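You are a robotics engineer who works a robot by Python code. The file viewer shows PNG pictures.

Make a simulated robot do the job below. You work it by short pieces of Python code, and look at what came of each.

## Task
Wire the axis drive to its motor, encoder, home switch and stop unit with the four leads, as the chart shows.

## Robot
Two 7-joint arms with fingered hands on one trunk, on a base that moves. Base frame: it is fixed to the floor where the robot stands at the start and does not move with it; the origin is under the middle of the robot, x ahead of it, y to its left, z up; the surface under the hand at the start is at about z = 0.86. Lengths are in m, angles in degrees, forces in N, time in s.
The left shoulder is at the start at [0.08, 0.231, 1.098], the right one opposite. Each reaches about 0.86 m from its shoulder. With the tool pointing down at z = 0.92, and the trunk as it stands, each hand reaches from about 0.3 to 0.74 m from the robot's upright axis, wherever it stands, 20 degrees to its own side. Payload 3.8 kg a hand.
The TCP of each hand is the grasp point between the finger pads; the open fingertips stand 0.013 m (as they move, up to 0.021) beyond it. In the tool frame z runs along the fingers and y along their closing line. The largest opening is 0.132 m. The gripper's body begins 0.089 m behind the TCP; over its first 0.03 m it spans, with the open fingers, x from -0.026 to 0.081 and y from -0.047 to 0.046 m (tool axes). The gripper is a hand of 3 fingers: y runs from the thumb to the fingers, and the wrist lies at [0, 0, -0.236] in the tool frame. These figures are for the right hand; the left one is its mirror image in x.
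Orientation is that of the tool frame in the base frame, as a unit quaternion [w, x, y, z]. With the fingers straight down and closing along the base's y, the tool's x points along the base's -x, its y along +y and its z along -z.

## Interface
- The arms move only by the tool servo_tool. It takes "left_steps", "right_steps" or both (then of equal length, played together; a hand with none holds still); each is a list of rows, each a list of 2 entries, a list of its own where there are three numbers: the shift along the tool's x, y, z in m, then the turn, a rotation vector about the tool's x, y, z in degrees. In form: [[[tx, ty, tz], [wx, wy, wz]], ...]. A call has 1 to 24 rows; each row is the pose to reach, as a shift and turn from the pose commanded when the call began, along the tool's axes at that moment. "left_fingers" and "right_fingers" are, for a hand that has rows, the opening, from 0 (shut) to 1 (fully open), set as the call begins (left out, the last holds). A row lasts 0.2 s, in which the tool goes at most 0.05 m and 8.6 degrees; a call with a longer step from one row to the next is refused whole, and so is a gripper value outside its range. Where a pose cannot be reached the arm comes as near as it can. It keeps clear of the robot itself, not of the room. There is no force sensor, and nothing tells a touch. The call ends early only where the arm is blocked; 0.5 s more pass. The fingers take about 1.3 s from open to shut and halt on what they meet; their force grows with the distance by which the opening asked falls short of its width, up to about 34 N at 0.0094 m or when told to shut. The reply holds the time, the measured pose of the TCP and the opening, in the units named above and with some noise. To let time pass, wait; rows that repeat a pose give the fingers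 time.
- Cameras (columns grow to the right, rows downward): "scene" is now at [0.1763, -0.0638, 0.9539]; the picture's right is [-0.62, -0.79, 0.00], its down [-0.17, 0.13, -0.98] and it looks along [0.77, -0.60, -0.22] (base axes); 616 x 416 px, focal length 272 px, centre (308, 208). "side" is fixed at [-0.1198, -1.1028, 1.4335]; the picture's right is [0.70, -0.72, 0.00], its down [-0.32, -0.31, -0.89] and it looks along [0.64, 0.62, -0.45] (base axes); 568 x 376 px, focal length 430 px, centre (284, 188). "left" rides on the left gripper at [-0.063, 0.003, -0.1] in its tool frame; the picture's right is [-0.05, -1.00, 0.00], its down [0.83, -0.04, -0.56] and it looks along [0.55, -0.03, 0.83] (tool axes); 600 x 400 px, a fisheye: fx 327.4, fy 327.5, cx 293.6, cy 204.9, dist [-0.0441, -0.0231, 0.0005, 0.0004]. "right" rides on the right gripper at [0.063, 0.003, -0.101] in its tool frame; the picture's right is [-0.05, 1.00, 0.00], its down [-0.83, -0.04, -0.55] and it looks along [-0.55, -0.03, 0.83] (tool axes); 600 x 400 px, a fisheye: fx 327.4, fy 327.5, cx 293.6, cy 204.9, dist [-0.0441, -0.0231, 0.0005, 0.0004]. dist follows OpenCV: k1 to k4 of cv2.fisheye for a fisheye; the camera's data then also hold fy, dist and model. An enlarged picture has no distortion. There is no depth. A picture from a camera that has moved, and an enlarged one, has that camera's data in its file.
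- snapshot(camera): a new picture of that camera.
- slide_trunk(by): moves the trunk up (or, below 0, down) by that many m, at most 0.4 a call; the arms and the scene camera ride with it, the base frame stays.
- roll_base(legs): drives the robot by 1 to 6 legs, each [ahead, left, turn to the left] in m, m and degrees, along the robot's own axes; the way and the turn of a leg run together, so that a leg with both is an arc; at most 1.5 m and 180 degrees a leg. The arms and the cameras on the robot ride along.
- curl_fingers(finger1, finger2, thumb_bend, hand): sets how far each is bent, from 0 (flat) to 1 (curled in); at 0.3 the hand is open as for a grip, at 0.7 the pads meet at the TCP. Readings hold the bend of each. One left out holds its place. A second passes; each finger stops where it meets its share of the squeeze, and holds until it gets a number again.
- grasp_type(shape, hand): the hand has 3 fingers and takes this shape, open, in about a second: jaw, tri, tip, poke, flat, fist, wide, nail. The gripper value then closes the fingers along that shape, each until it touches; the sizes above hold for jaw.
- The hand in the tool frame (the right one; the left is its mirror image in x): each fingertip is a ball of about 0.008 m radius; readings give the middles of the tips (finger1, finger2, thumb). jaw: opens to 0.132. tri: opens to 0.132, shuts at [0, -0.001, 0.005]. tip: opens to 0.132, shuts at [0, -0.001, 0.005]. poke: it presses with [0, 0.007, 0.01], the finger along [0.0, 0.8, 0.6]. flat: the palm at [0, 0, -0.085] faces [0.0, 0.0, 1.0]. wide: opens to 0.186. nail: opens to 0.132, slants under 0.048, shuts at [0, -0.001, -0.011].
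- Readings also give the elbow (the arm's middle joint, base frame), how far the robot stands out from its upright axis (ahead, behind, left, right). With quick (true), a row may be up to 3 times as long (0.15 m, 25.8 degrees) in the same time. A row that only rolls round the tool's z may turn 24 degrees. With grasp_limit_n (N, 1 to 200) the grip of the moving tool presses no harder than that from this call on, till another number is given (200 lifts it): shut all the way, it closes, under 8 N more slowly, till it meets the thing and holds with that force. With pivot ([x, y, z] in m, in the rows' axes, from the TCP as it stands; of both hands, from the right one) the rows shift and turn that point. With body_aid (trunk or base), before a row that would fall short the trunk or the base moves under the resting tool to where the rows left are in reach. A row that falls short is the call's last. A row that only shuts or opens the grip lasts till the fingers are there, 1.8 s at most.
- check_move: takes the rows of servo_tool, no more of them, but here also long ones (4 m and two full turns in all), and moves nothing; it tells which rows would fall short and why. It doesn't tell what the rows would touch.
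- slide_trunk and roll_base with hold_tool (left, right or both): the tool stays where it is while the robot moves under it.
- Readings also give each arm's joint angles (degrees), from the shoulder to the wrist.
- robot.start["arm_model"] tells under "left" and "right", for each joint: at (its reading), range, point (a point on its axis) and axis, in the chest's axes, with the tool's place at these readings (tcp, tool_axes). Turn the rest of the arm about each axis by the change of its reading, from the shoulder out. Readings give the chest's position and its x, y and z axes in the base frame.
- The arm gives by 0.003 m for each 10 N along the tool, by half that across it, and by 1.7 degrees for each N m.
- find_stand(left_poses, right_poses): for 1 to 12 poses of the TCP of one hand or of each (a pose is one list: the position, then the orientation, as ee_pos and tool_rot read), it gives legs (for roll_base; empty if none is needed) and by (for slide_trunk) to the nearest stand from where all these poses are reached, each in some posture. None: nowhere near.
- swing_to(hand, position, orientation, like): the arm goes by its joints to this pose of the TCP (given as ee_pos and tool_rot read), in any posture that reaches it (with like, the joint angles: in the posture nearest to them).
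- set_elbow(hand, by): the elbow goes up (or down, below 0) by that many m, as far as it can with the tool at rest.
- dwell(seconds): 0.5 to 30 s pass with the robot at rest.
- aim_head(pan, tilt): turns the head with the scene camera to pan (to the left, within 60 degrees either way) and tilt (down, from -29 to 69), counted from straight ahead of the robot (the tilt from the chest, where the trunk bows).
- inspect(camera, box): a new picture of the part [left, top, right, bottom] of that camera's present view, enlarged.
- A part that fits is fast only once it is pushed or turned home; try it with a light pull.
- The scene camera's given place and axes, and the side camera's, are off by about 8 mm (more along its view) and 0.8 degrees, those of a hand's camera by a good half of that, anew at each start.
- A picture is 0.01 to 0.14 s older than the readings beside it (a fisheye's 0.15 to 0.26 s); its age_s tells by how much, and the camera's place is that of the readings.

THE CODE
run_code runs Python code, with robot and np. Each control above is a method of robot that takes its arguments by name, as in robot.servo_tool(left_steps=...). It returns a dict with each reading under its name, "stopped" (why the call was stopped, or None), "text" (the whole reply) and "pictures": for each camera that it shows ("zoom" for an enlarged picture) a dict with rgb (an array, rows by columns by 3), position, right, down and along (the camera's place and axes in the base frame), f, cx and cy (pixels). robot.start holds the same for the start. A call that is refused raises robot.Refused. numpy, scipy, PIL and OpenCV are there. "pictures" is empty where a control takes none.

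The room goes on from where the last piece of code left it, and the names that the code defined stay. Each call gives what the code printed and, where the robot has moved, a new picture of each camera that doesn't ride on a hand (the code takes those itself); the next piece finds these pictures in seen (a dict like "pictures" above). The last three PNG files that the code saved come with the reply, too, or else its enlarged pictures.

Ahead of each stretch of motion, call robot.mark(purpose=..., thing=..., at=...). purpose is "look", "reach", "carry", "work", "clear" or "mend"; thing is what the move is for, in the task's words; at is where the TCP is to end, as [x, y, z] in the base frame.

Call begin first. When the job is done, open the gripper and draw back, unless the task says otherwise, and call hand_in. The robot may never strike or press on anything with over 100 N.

Request:
begin()

```text
The code runs in /workdir/runs/start0.
clock: 0.0
left_ee_pos: [0.2992, -0.0522, 1.2707]
left_tool_rot: [0.0, 0.0, 1.0, 0.0]
left_gripper_width: 0.1318
left_shape: jaw
left_bend: [0.3, 0.3, 0.3]
left_fingertips: [[-0.0114, 0.074, 0.0056], [0.0122, 0.0738, 0.005], [0.0005, -0.0752, 0.004]]
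left_joint angles: [169.3, 34.8, -73.3, 69.2, -40.0, 115.2, -2.8]
left_elbow: [0.2678, 0.2058, 1.3607]
right_ee_pos: [0.362, -0.4773, 1.1428]
right_tool_rot: [0.001, 0.0, 1.0, 0.0]
right_gripper_width: 0.1319
right_shape: jaw
right_bend: [0.3, 0.3, 0.3]
right_fingertips: [[0.0121, 0.0741, 0.0056], [-0.0125, 0.074, 0.0048], [-0.0004, -0.0748, 0.0033]]
right_joint angles: [46.1, 143.4, -16.2, 88.0, -40.7, 98.8, 88.7]
right_elbow: [0.0753, -0.45, 1.3119]
trunk travel left (down, up): [-0.375, 0.107]
robot x, y, heading: [0.0004, -0.0003, 0.4]
stands out: [0.401, 0.28, 0.29, 0.562]
chest position: [0.0411, 0.0002, 1.0738]
chest axes: [[0.8929, 0.0, -0.4503], [0.0, 1.0, 0.0], [0.4503, 0.0, 0.8929]]
head pan, tilt: [-38.1, 12.4]
at 0 s; pictures: scene, side
```

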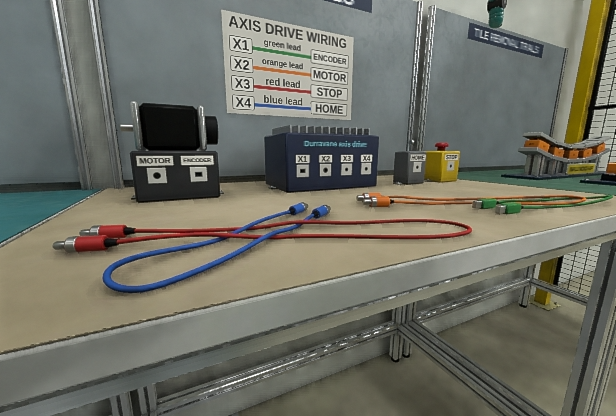

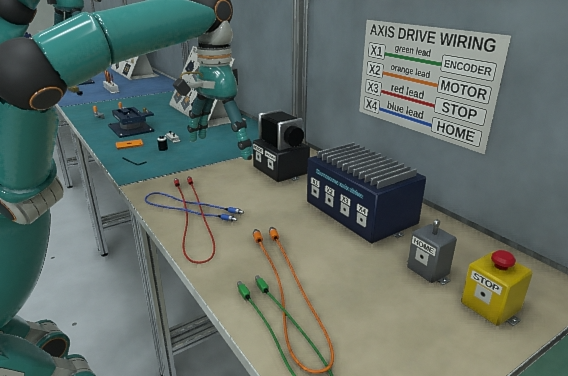

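```python
import json
from PIL import Image
print({k:(v if k not in('pictures','text') else None) for k,v in robot.start.items()})
for k,v in robot.start['pictures'].items():
    print(k,{a:b for a,b in v.items() if a!='rgb'})
def save(p,name,scale=1):
    im=Image.fromarray(p['rgb'])
    if scale!=1: im=im.resize((int(im.width*scale),int(im.height*scale)),Image.LANCZOS)
    im.save(name)
r=robot.inspect(camera='scene',box=[260,110,400,205]); print(r['text']); print({a:b for a,b in r['pictures']['zoom'].items() if a!='rgb'}, r['pictures']['zoom']['rgb'].shape)
save(r['pictures']['zoom'],'a.png')
r=robot.inspect(camera='scene',box=[110,95,250,205]); save(r['pictures']['zoom'],'b.png')
r=robot.inspect(camera='side',box=[390,210,550,330]); save(r['pictures']['zoom'],'c.png')
```

```text
{'stopped': None, 'text': None, 'clock': 0.0, 'left_ee_pos': [0.2992, -0.0522, 1.2707], 'left_tool_rot': [0.0, 0.0, 1.0, 0.0], 'left_gripper_width': 0.1318, 'left_shape': 'jaw', 'left_bend': [0.3, 0.3, 0.3], 'left_fingertips': [[-0.0114, 0.074, 0.0056], [0.0122, 0.0738, 0.005], [0.0005, -0.0752, 0.004]], 'left_joint angles': [169.3, 34.8, -73.3, 69.2, -40.0, 115.2, -2.8], 'left_elbow': [0.2678, 0.2058, 1.3607], 'right_ee_pos': [0.362, -0.4773, 1.1428], 'right_tool_rot': [0.001, 0.0, 1.0, 0.0], 'right_gripper_width': 0.1319, 'right_shape': 'jaw', 'right_bend': [0.3, 0.3, 0.3], 'right_fingertips': [[0.0121, 0.0741, 0.0056], [-0.0125, 0.074, 0.0048], [-0.0004, -0.0748, 0.0033]], 'right_joint angles': [46.1, 143.4, -16.2, 88.0, -40.7, 98.8, 88.7], 'right_elbow': [0.0753, -0.45, 1.3119], 'trunk travel left (down, up)': [-0.375, 0.107], 'robot x, y, heading': [0.0004, -0.0003, 0.4], 'stands out': [0.401, 0.28, 0.29, 0.562], 'chest position': [0.0411, 0.0002, 1.0738], 'chest axes': [[0.8929, 0.0,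 -0.4503], [0.0, 1.0, 0.0], [0.4503, 0.0, 0.8929]], 'head pan, tilt': [-38.1, 12.4], 'pictures': None, 'arm_model': {'left': {'at': [169.35, 34.81, -73.26, 69.18, -39.97, 115.16, -2.81], 'range': [[-66.0, 170.0], [-23.0, 147.0], [-147.0, 147.0], [2.0, 144.0], [-164.0, 164.0], [-115.0, 115.0], [-172.0, 172.0]], 'point': [[0.02, 0.1739, 0.0], [0.0238, 0.231, 0.0386], [0.0408, 0.2322, 0.1338], [0.0738, 0.2062, 0.3575], [0.0666, 0.1307, 0.4223], [0.0359, -0.0522, 0.5032], [0.0606, -0.0522, 0.4541]], 'axis': [[0.0, -0.9553, -0.2955], [-0.9828, -0.0546, 0.1766], [-0.1762, -0.0125, -0.9843], [0.9572, -0.2353, -0.1684], [0.1519, 0.904, -0.3998], [0.8918, 0.049, 0.4497], [-0.4503, 0.0002, 0.8929]], 'slides': [False, False, False, False, False, False, False], 'tcp': [0.1423, -0.0523, 0.2921], 'tool_axes': [[-0.8929, -0.0001, -0.4503], [0.0, 1.0, -0.0002], [0.4503, -0.0002, -0.8929]]}, 'right': {'at': [46.06, 143.41, -16.21, 87.96, -40.67, 98.78, 88.71], 'range': [[-66.0, 170.0], [-23.0, 147.0], [-147.0, 147.0], [2.0, 144.0], [-164.0, 164.0], [-115.0, 115.0], [-172.0, 172.0]], 'point': [[0.02, -0.1739, 0.0], [0.0347, -0.2411, 0.006], [-0.0065, -0.3039, 0.0669], [-0.078, -0.4505, 0.2257], [-0.014, -0.4718, 0.2991], [0.1505, -0.4764, 0.4169], [0.1753, -0.4764, 0.3679]], 'axis': [[0.0, -0.9553, 0.2955], [-0.6939, -0.2128, -0.6879], [-0.4255, -0.6496, 0.6301], [-0.3642, 0.7603, 0.5379], [0.8128, -0.0225, 0.5821], [0.0201, 0.9997, 0.0106], [0.4513, 0.0004, -0.8924]], 'slides': [False, False, False, False, False, False, False], 'tcp': [0.2571, -0.4763, 0.206], 'tool_axes': [[-0.8924, 0.0002, -0.4513], [0.0, 1.0, 0.0005], [0.4513, 0.0004, -0.8924]]}}}
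scene {'position': array([ 0.1763, -0.0638,  0.9539]), 'right': array([-0.6163, -0.7875,  0.    ]), 'down': array([-0.1697,  0.1328, -0.9765]), 'along': array([ 0.769 , -0.6019, -0.2154]), 'f': 272.0, 'cx': 308.0, 'cy': 208.0, 'age_s': 0.034}
right {'position': array([ 0.3003, -0.4727,  1.243 ]), 'right': array([5.190e-02, 9.986e-01, 5.000e-04]), 'down': array([ 0.8298, -0.0434,  0.5563]), 'along': array([ 0.5556, -0.0285, -0.831 ]), 'f': 327.4, 'cx': 293.6, 'cy': 204.9, 'fy': 327.5, 'dist': array([-0.0441, -0.0231,  0.0005,  0.0004]), 'model': 'fisheye', 'age_s': 0.236}
left {'position': array([ 0.3637, -0.0492,  1.3722]), 'right': array([ 0.0539, -0.9985,  0.001 ]), 'down': array([-0.831 , -0.0443,  0.5545]), 'along': array([-0.5536, -0.0308, -0.8322]), 'f': 327.4, 'cx': 293.6, 'cy': 204.9, 'fy': 327.5, 'dist': array([-0.0441, -0.0231,  0.0005,  0.0004]), 'model': 'fisheye', 'age_s': 0.25}
side {'position': array([-0.1198, -1.1028,  1.4335]), 'right': array([ 0.697, -0.717,  0.   ]), 'down': array([-0.3204, -0.3115, -0.8946]), 'along': array([ 0.6415,  0.6236, -0.4468]), 'f': 430.2, 'cx': 284.0, 'cy': 188.0, 'age_s': 0.033}
4.38 times; it has an f, cx and cy of its own
{'position': array([ 0.1763, -0.0638,  0.9539]), 'right': array([-0.6163, -0.7875,  0.    ]), 'down': array([-0.1697,  0.1328, -0.9765]), 'along': array([ 0.769 , -0.6019, -0.2154]), 'f': 1191.0, 'cx': 211.7, 'cy': 429.1, 'age_s': 0.034} (416, 616, 3)
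at 0 s; pictures: a.png, b.png, c.png
```

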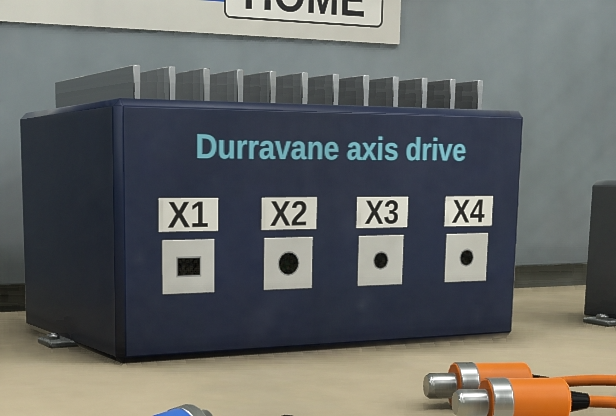

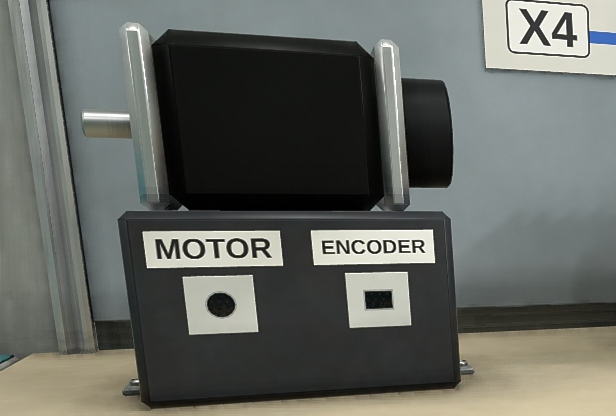

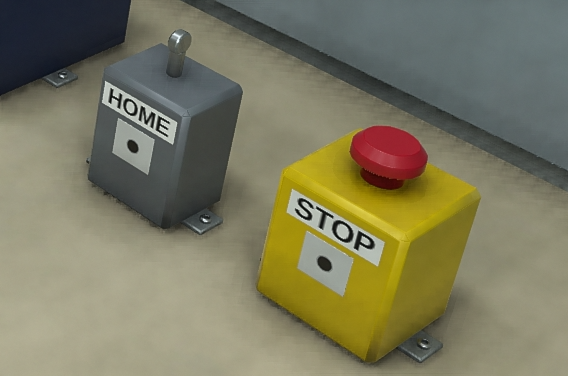

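```python
r=robot.inspect(camera='scene',box=[40,205,160,275]); save(r['pictures']['zoom'],'a.png')
r=robot.inspect(camera='scene',box=[275,180,400,240]); save(r['pictures']['zoom'],'b.png')
r=robot.inspect(camera='scene',box=[455,175,560,235]); save(r['pictures']['zoom'],'c.png')
```

```text
at 0 s; pictures: a.png, b.png, c.png
```

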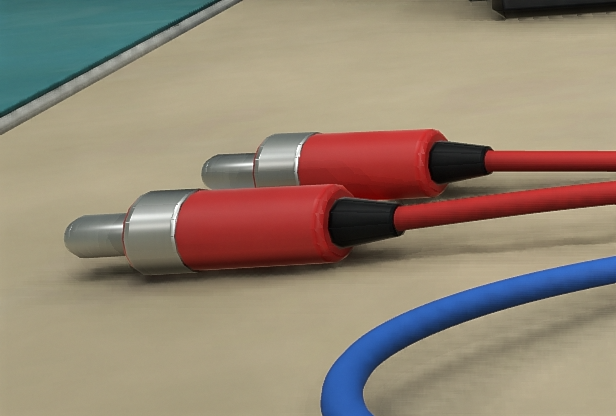

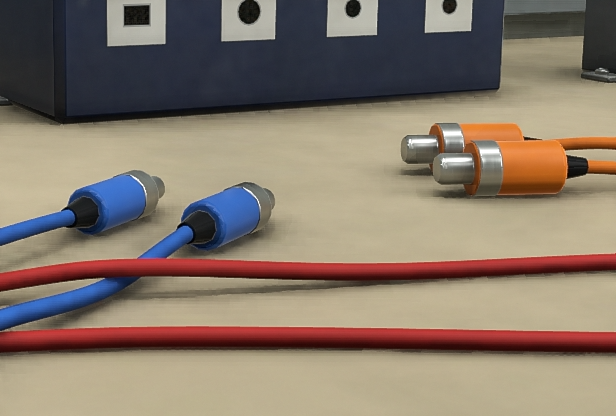

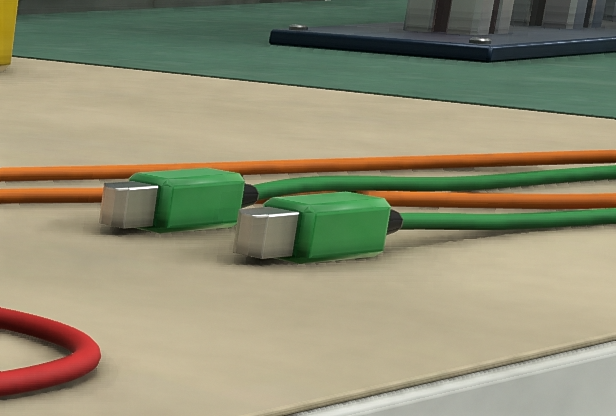

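```python
r=robot.snapshot(camera='right'); save(r['pictures']['right'],'a.png',2)
r=robot.snapshot(camera='left'); save(r['pictures']['left'],'b.png',2)
r=robot.inspect(camera='side',box=[130,160,370,376]); save(r['pictures']['zoom'],'c.png',2)
```

```text
at 0 s; pictures: a.png, b.png, c.png
```

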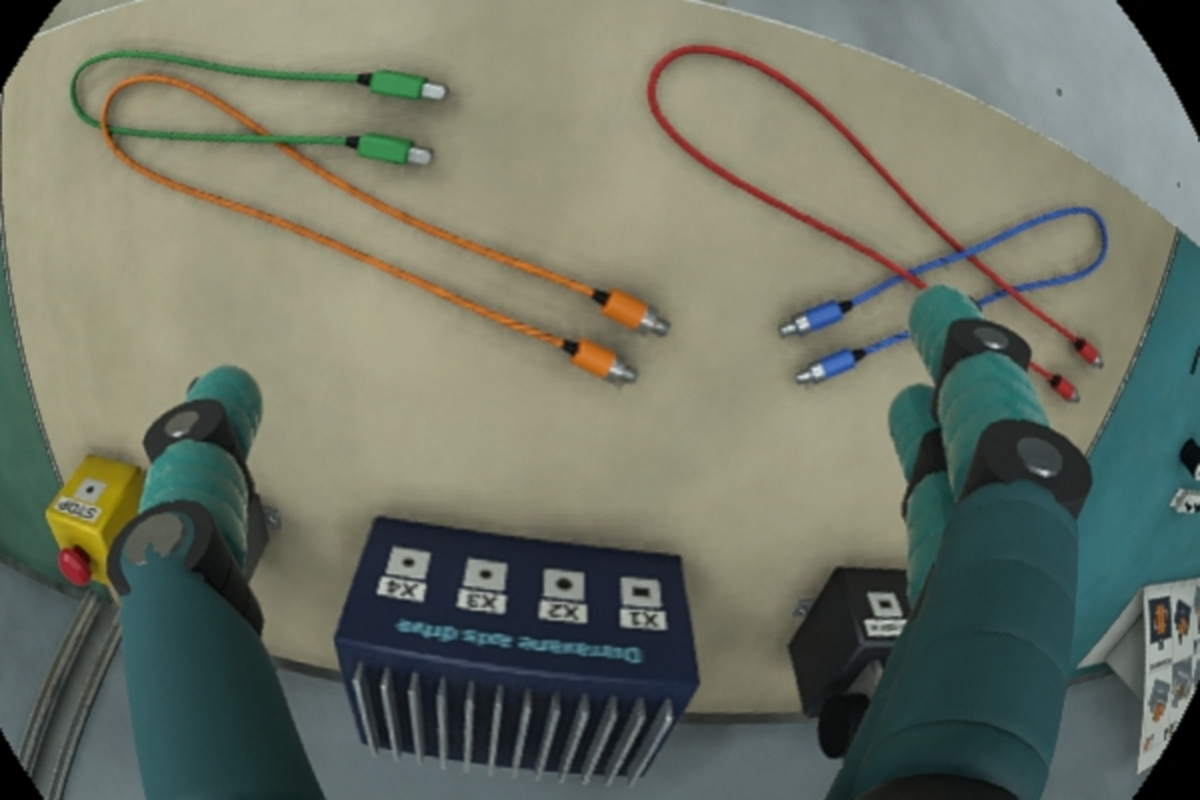

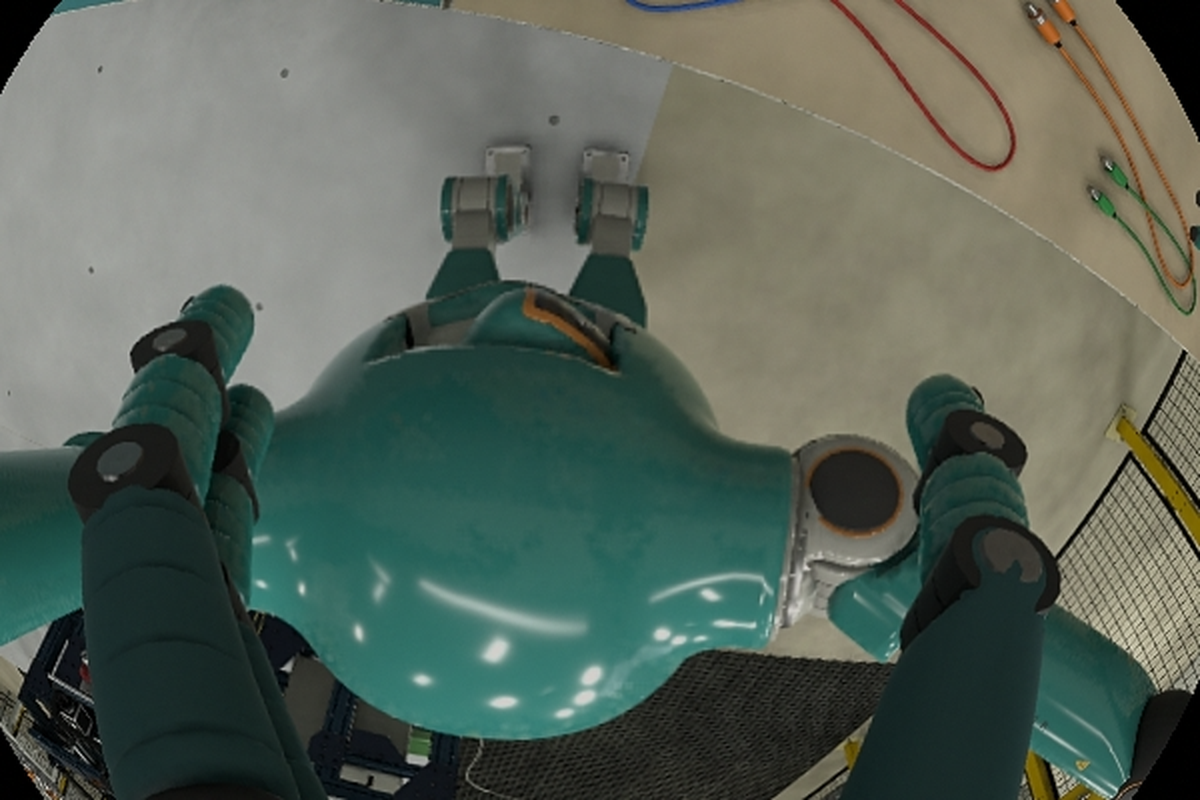

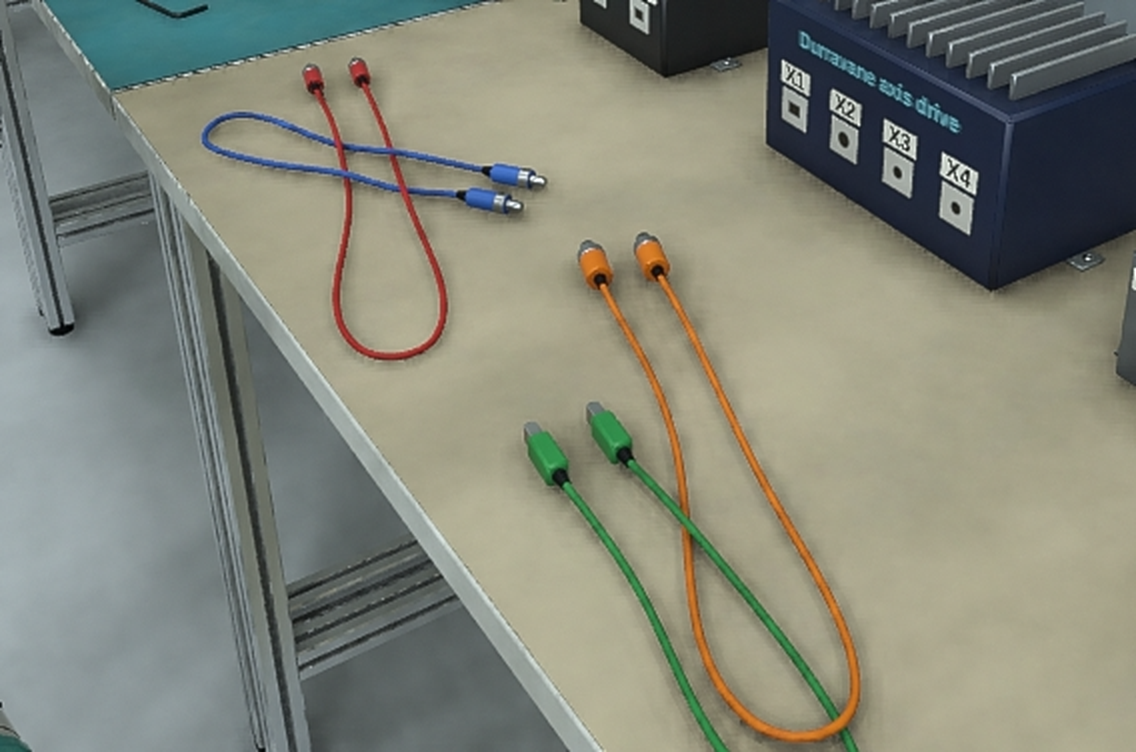

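```python
import time, cv2, pickle
from scipy.spatial.transform import Rotation as Rot
from PIL import ImageDraw
np.set_printoptions(precision=4,suppress=True,linewidth=160)
PICS={}
def zoom(cam,box,name,scale=2):
    r=robot.inspect(camera=cam,box=box); p=r['pictures']['zoom']; p['cam']=cam
    p['readings']={k:v for k,v in r.items() if k not in('pictures','text')}
    PICS[name]=p; save(p,name+'.png',scale); return p
def ray(p,u,v):
    x=(u-p['cx'])/p['f']; y=(v-p['cy'])/p.get('fy',p['f'])
    if p.get('model')=='fisheye':
        td=np.hypot(x,y); th=td; k=p['dist']
        for _ in range(20): th=td/(1+k[0]*th**2+k[1]*th**4+k[2]*th**6+k[3]*th**8)
        d=np.array([x/td*np.sin(th),y/td*np.sin(th),np.cos(th)])
    else: d=np.array([x,y,1.])
    d=d[0]*np.array(p['right'])+d[1]*np.array(p['down'])+d[2]*np.array(p['along'])
    return np.array(p['position']),d/np.linalg.norm(d)
def proj(p,X):
    d=np.array(X)-p['position']; c=np.array([d@p['right'],d@p['down'],d@p['along']])
    if p.get('model')=='fisheye':
        r=np.hypot(c[0],c[1]); th=np.arctan2(r,c[2]); k=p['dist']
        td=th*(1+k[0]*th**2+k[1]*th**4+k[2]*th**6+k[3]*th**8)
        return np.array([p['cx']+p['f']*td*c[0]/r,p['cy']+p['fy']*td*c[1]/r])
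    return np.array([p['cx']+p['f']*c[0]/c[2],p['cy']+p.get('fy',p['f'])*c[1]/c[2]])
def onz(p,u,v,z):
    o,d=ray(p,u,v); return o+d*(z-o[2])/d[2]
def tri(rays):
    A=np.zeros((3,3));b=np.zeros(3)
    for o,d in rays:
        M=np.eye(3)-np.outer(d,d);A+=M;b+=M@o
    X=np.linalg.solve(A,b)
    return X,[np.linalg.norm(np.cross(X-o,d)) for o,d in rays]
p=zoom('right',[175,250,355,370],'r0_drive')
print({a:b for a,b in p.items() if a!='rgb'})
p=zoom('right',[265,120,445,240],'r0_mid')
p=zoom('right',[20,10,240,110],'r0_green')
```

```text
{'position': array([ 0.3003, -0.4727,  1.243 ]), 'right': array([0.0519, 0.9986, 0.0005]), 'down': array([ 0.8298, -0.0434,  0.5563]), 'along': array([ 0.5556, -0.0285, -0.831 ]), 'f': 935.9, 'cx': 401.6, 'cy': -44.7, 'age_s': 0.236, 'cam': 'right', 'readings': {'stopped': None, '2.86 times; it has an f, cx and cy of its own': ''}}
at 0 s; pictures: r0_drive.png, r0_mid.png, r0_green.png
```

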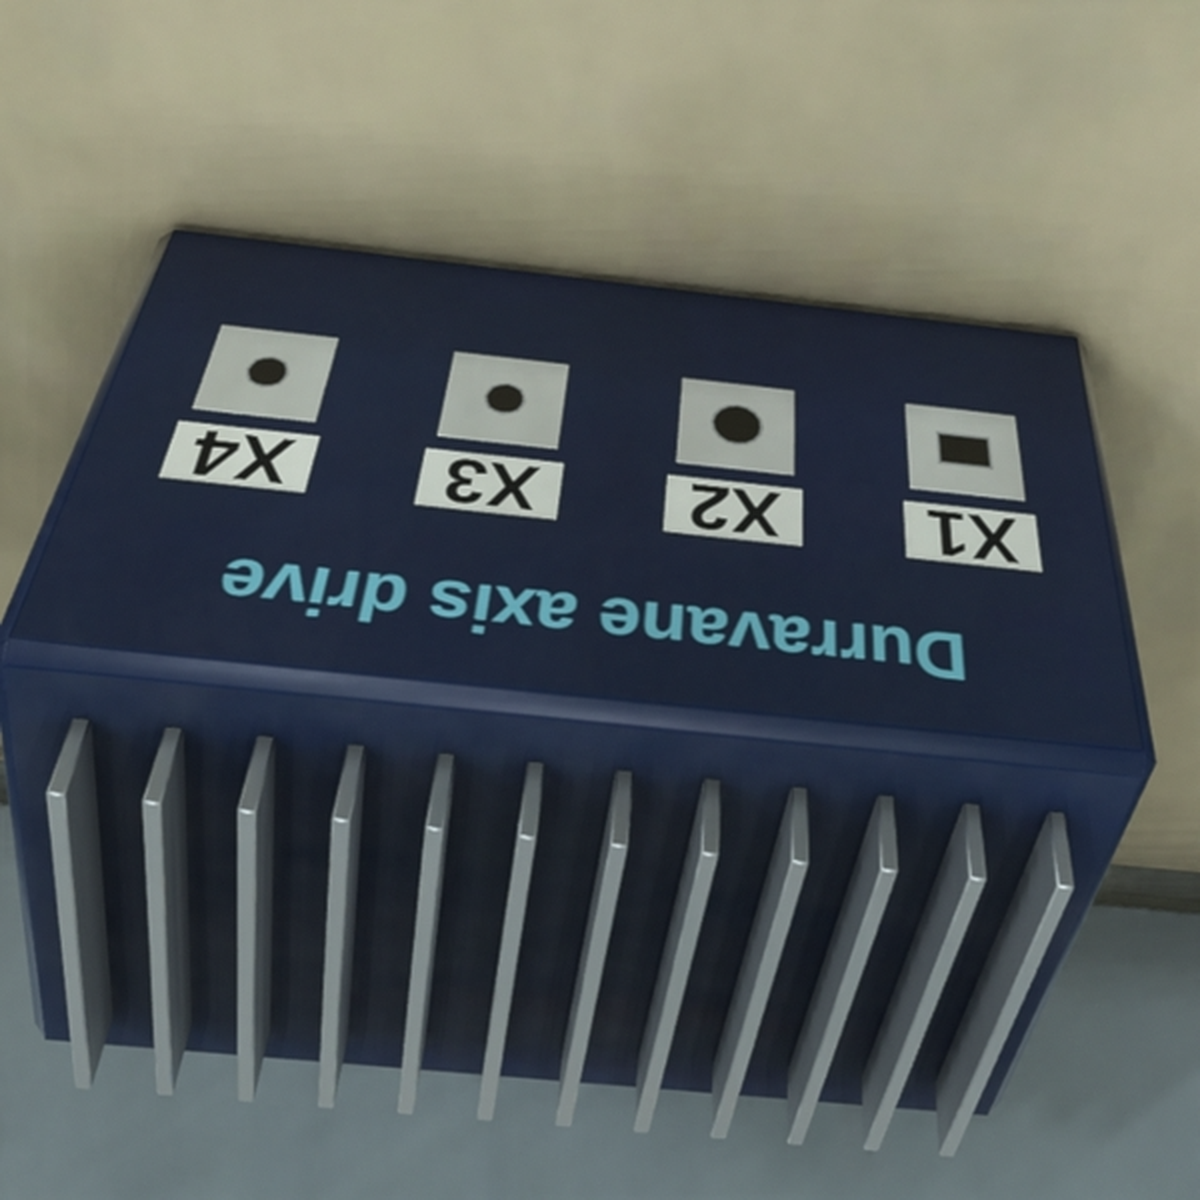

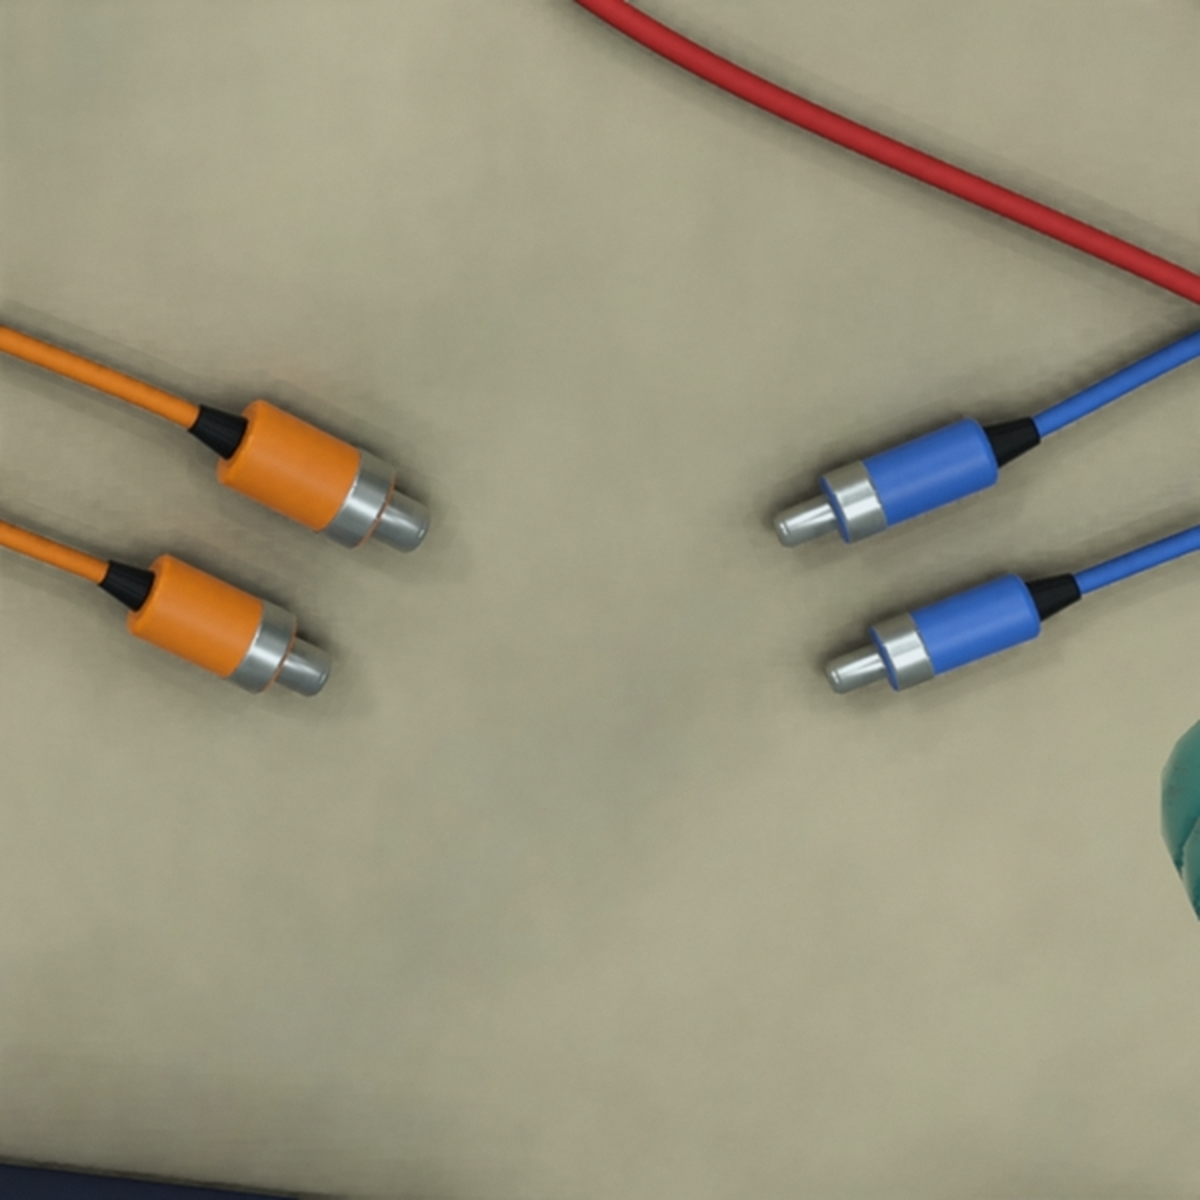

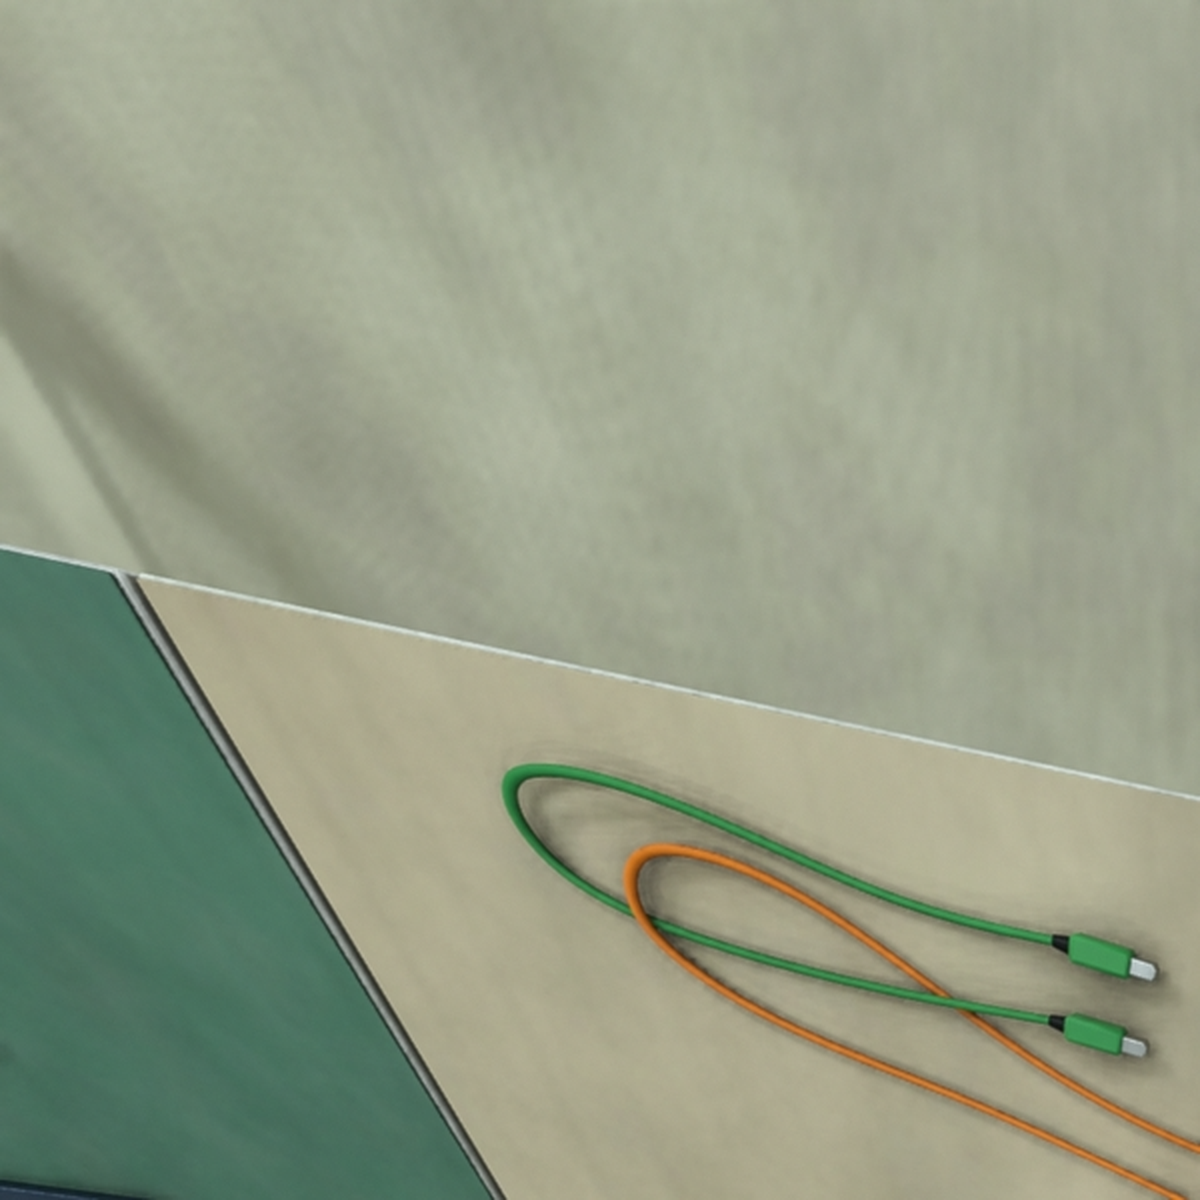

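```python
S0=robot.start['pictures']
sc,sd,rt=S0['scene'],S0['side'],S0['right']
rough={
'X1':[(sc,303.3,170.8),(sd,316,191),(rt,320.5,296)],
'X2':[(sc,325.6,170.0),(sd,330.5,199.5),(rt,282,292)],
'X3':[(sc,346.5,169.4),(sd,346,209.5),(rt,242.7,287)],
'X4':[(sc,366.0,168.6),(sd,362,219.5),(rt,204,281)],
'ENC':[(sc,196,172.5),(sd,271,164),(rt,442,302.5)],
'MOT':[(sc,160,174),(sd,259,157.5)],
'HOME':[(sc,416.5,167.5),(sd,422,258)],
'STOP':[(sc,450.5,166.5),(sd,483,294),(rt,45,245)],
}
SOCK0={}
for k,v in rough.items():
    X,e=tri([ray(p,u,w) for p,u,w in v]); SOCK0[k]=X; print(k,X,np.round(e,4))
# table corners and plugs on z planes
for n,(u,v) in dict(tl=(590,116),edge1=(500,55),edge2=(420,20),edge3=(350,0)).items(): print(n,onz(rt,u,v,0.86))
for n,(u,v) in dict(g1tip=(223,46),g1back=(185,41),g2tip=(216,78),g2back=(179,73),o1tip=(334,164),o1back=(303,150),o2tip=(318,188),o2back=(289,175),b1tip=(390,166),b1back=(421,154),b2tip=(398,190),b2back=(427,179),r1tip=(550,183),r1back=(540,171),r2tip=(539,200),r2back=(528,190)).items(): print(n,onz(rt,u,v,0.868))
```

```text
X1 [ 0.6869 -0.4476  0.9077] [0.0059 0.0061 0.0088]
X2 [ 0.6748 -0.5064  0.9075] [0.006  0.0055 0.0082]
X3 [ 0.6621 -0.5656  0.9068] [0.0058 0.0053 0.0084]
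X4 [ 0.6479 -0.6235  0.9075] [0.0063 0.0053 0.0087]
ENC [ 0.7382 -0.2242  0.9075] [0.0019 0.0091 0.0101]
MOT [ 0.737  -0.1586  0.9072] [0.0003 0.0003]
HOME [ 0.6071 -0.7962  0.901 ] [0.0024 0.0024]
STOP [ 0.5796 -0.9368  0.906 ] [0.0094 0.004  0.0093]
tl [0.389  0.0669 0.86  ]
edge1 [ 0.3287 -0.1961  0.86  ]
edge2 [ 0.3002 -0.3221  0.86  ]
edge3 [ 0.2817 -0.4078  0.86  ]
g1tip [ 0.3299 -0.5544  0.868 ]
g1back [ 0.3163 -0.5993  0.868 ]
g2tip [ 0.368  -0.5669  0.868 ]
g2back [ 0.3551 -0.6121  0.868 ]
o1tip [ 0.4905 -0.4304  0.868 ]
o1back [ 0.4691 -0.4695  0.868 ]
o2tip [ 0.5256 -0.4516  0.868 ]
o2back [ 0.5039 -0.4891  0.868 ]
b1tip [ 0.4958 -0.3548  0.868 ]
b1back [ 0.4785 -0.312   0.868 ]
b2tip [ 0.5337 -0.3392  0.868 ]
b2back [ 0.5173 -0.297   0.868 ]
r1tip [ 0.5282 -0.0307  0.868 ]
r1back [ 0.5044 -0.0706  0.868 ]
r2tip [ 0.5634 -0.0477  0.868 ]
r2back [ 0.5415 -0.0882  0.868 ]
at 0 s; pictures: none, as the robot has not moved
```

```python
r=robot.snapshot(camera='side'); print(r.keys()); print(r['text'])
p=zoom('side',[165,40,265,170],'s0_hand',3)
p=zoom('side',[140,170,250,235],'s0_weave',2)
p=zoom('right',[165,25,235,95],'r0_green',2)
```

```text
dict_keys(['stopped', 'text', 'taken', 'pictures'])
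taken
at 0 s; pictures: s0_hand.png, s0_weave.png, r0_green.png
```

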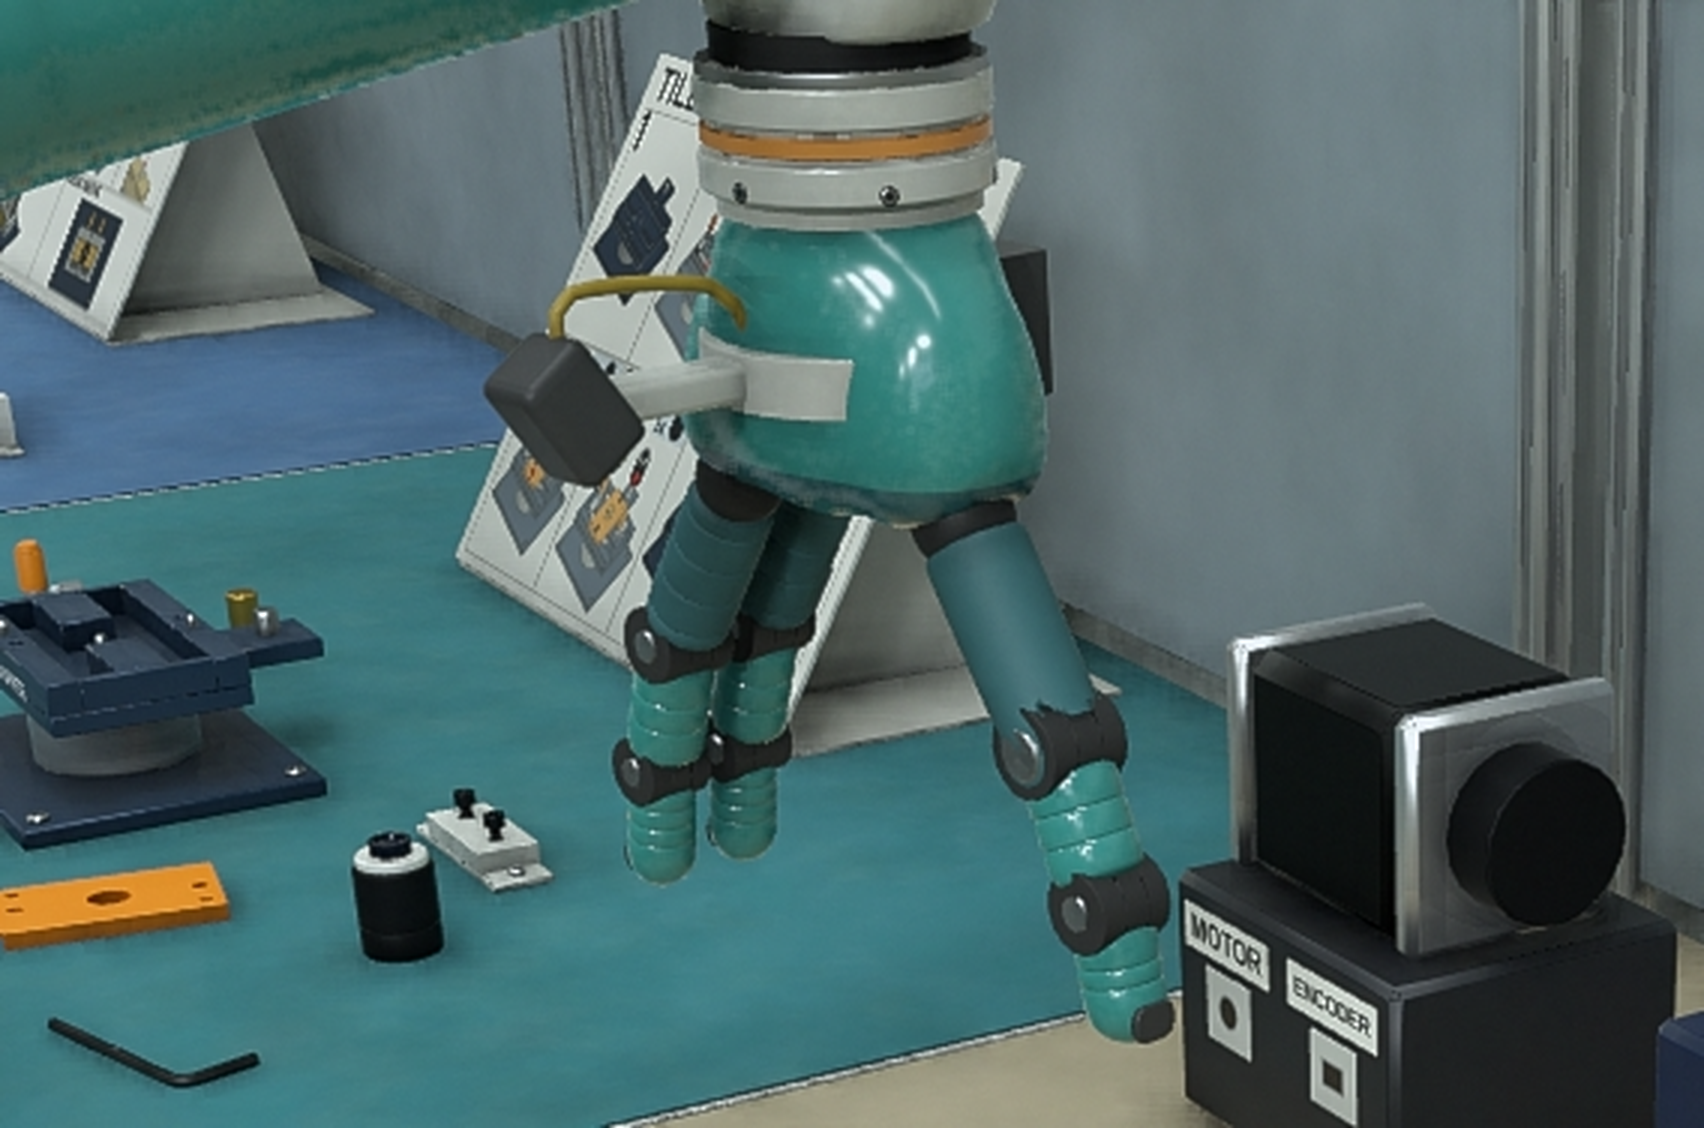

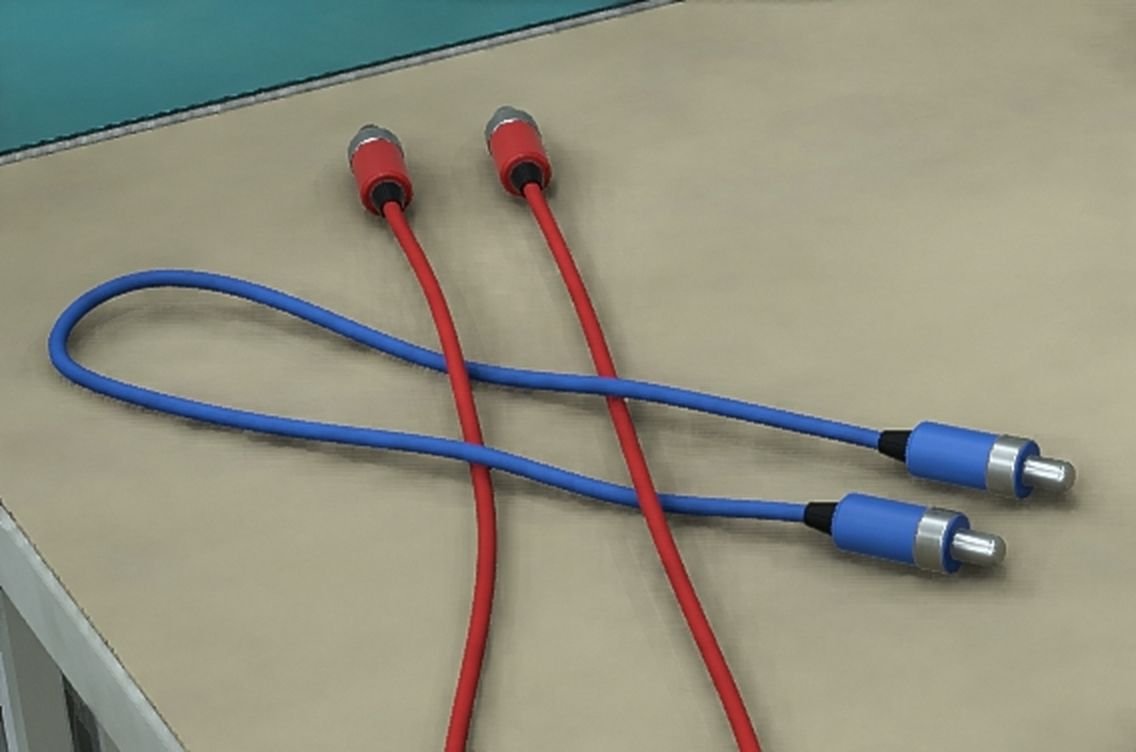

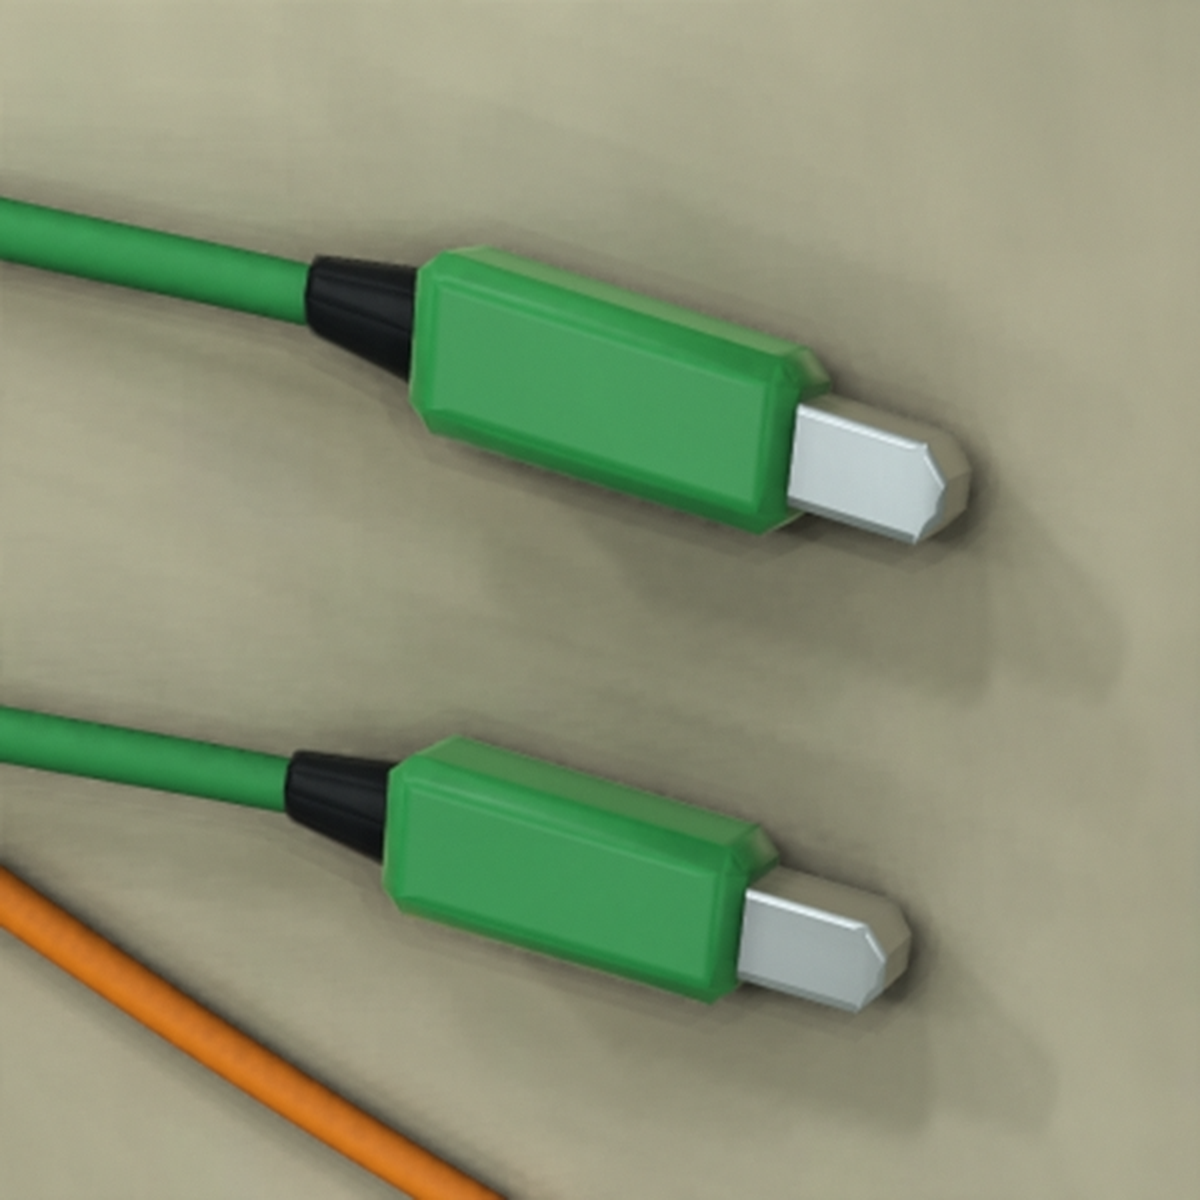

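```python
p=PICS['r0_green']; print(p['f'],p['cx'],p['cy'],p['rgb'].shape)
for z in (0.872,0.876):
  a=[onz(p,u/2,v/2,z) for u,v in [(800,405),(790,497),(925,443),(914,540),(945,487),(420,270),(412,405),(778,358),(760,530)]]
  print(z,'nose w',np.linalg.norm(a[0]-a[1]),np.linalg.norm(a[2]-a[3]),'nose len',np.linalg.norm((a[0]+a[1])/2-a[4]),'body',np.linalg.norm(a[5]-a[7]),np.linalg.norm(a[7]-a[8]))
p=zoom('scene',[462,185,532,225],'c0_green',2); print(p['f'],p['cx'],p['cy'])
p=zoom('scene',[275,140,345,190],'c0_x1',2); print(p['f'],p['cx'],p['cy'])
p=zoom('side',[215,260,295,315],'s0_green',2); print(p['f'],p['cx'],p['cy'])
```

```text
1870.4 929.1 1265.0 (600, 600, 3)
0.872 nose w 0.007291690898396863 0.0077425638069639965 nose len 0.012967619388720545 body 0.030077289207894296 0.013606353656194147
0.876 nose w 0.007213074284937064 0.007659086030069534 nose len 0.01282780678075584 body 0.0297530057662997 0.01345965442539953
2393.4 -1355.2 234.4
2262.8 291.4 565.8
2940.8 482.3 -492.2
at 0 s; pictures: c0_green.png, c0_x1.png, s0_green.png
```

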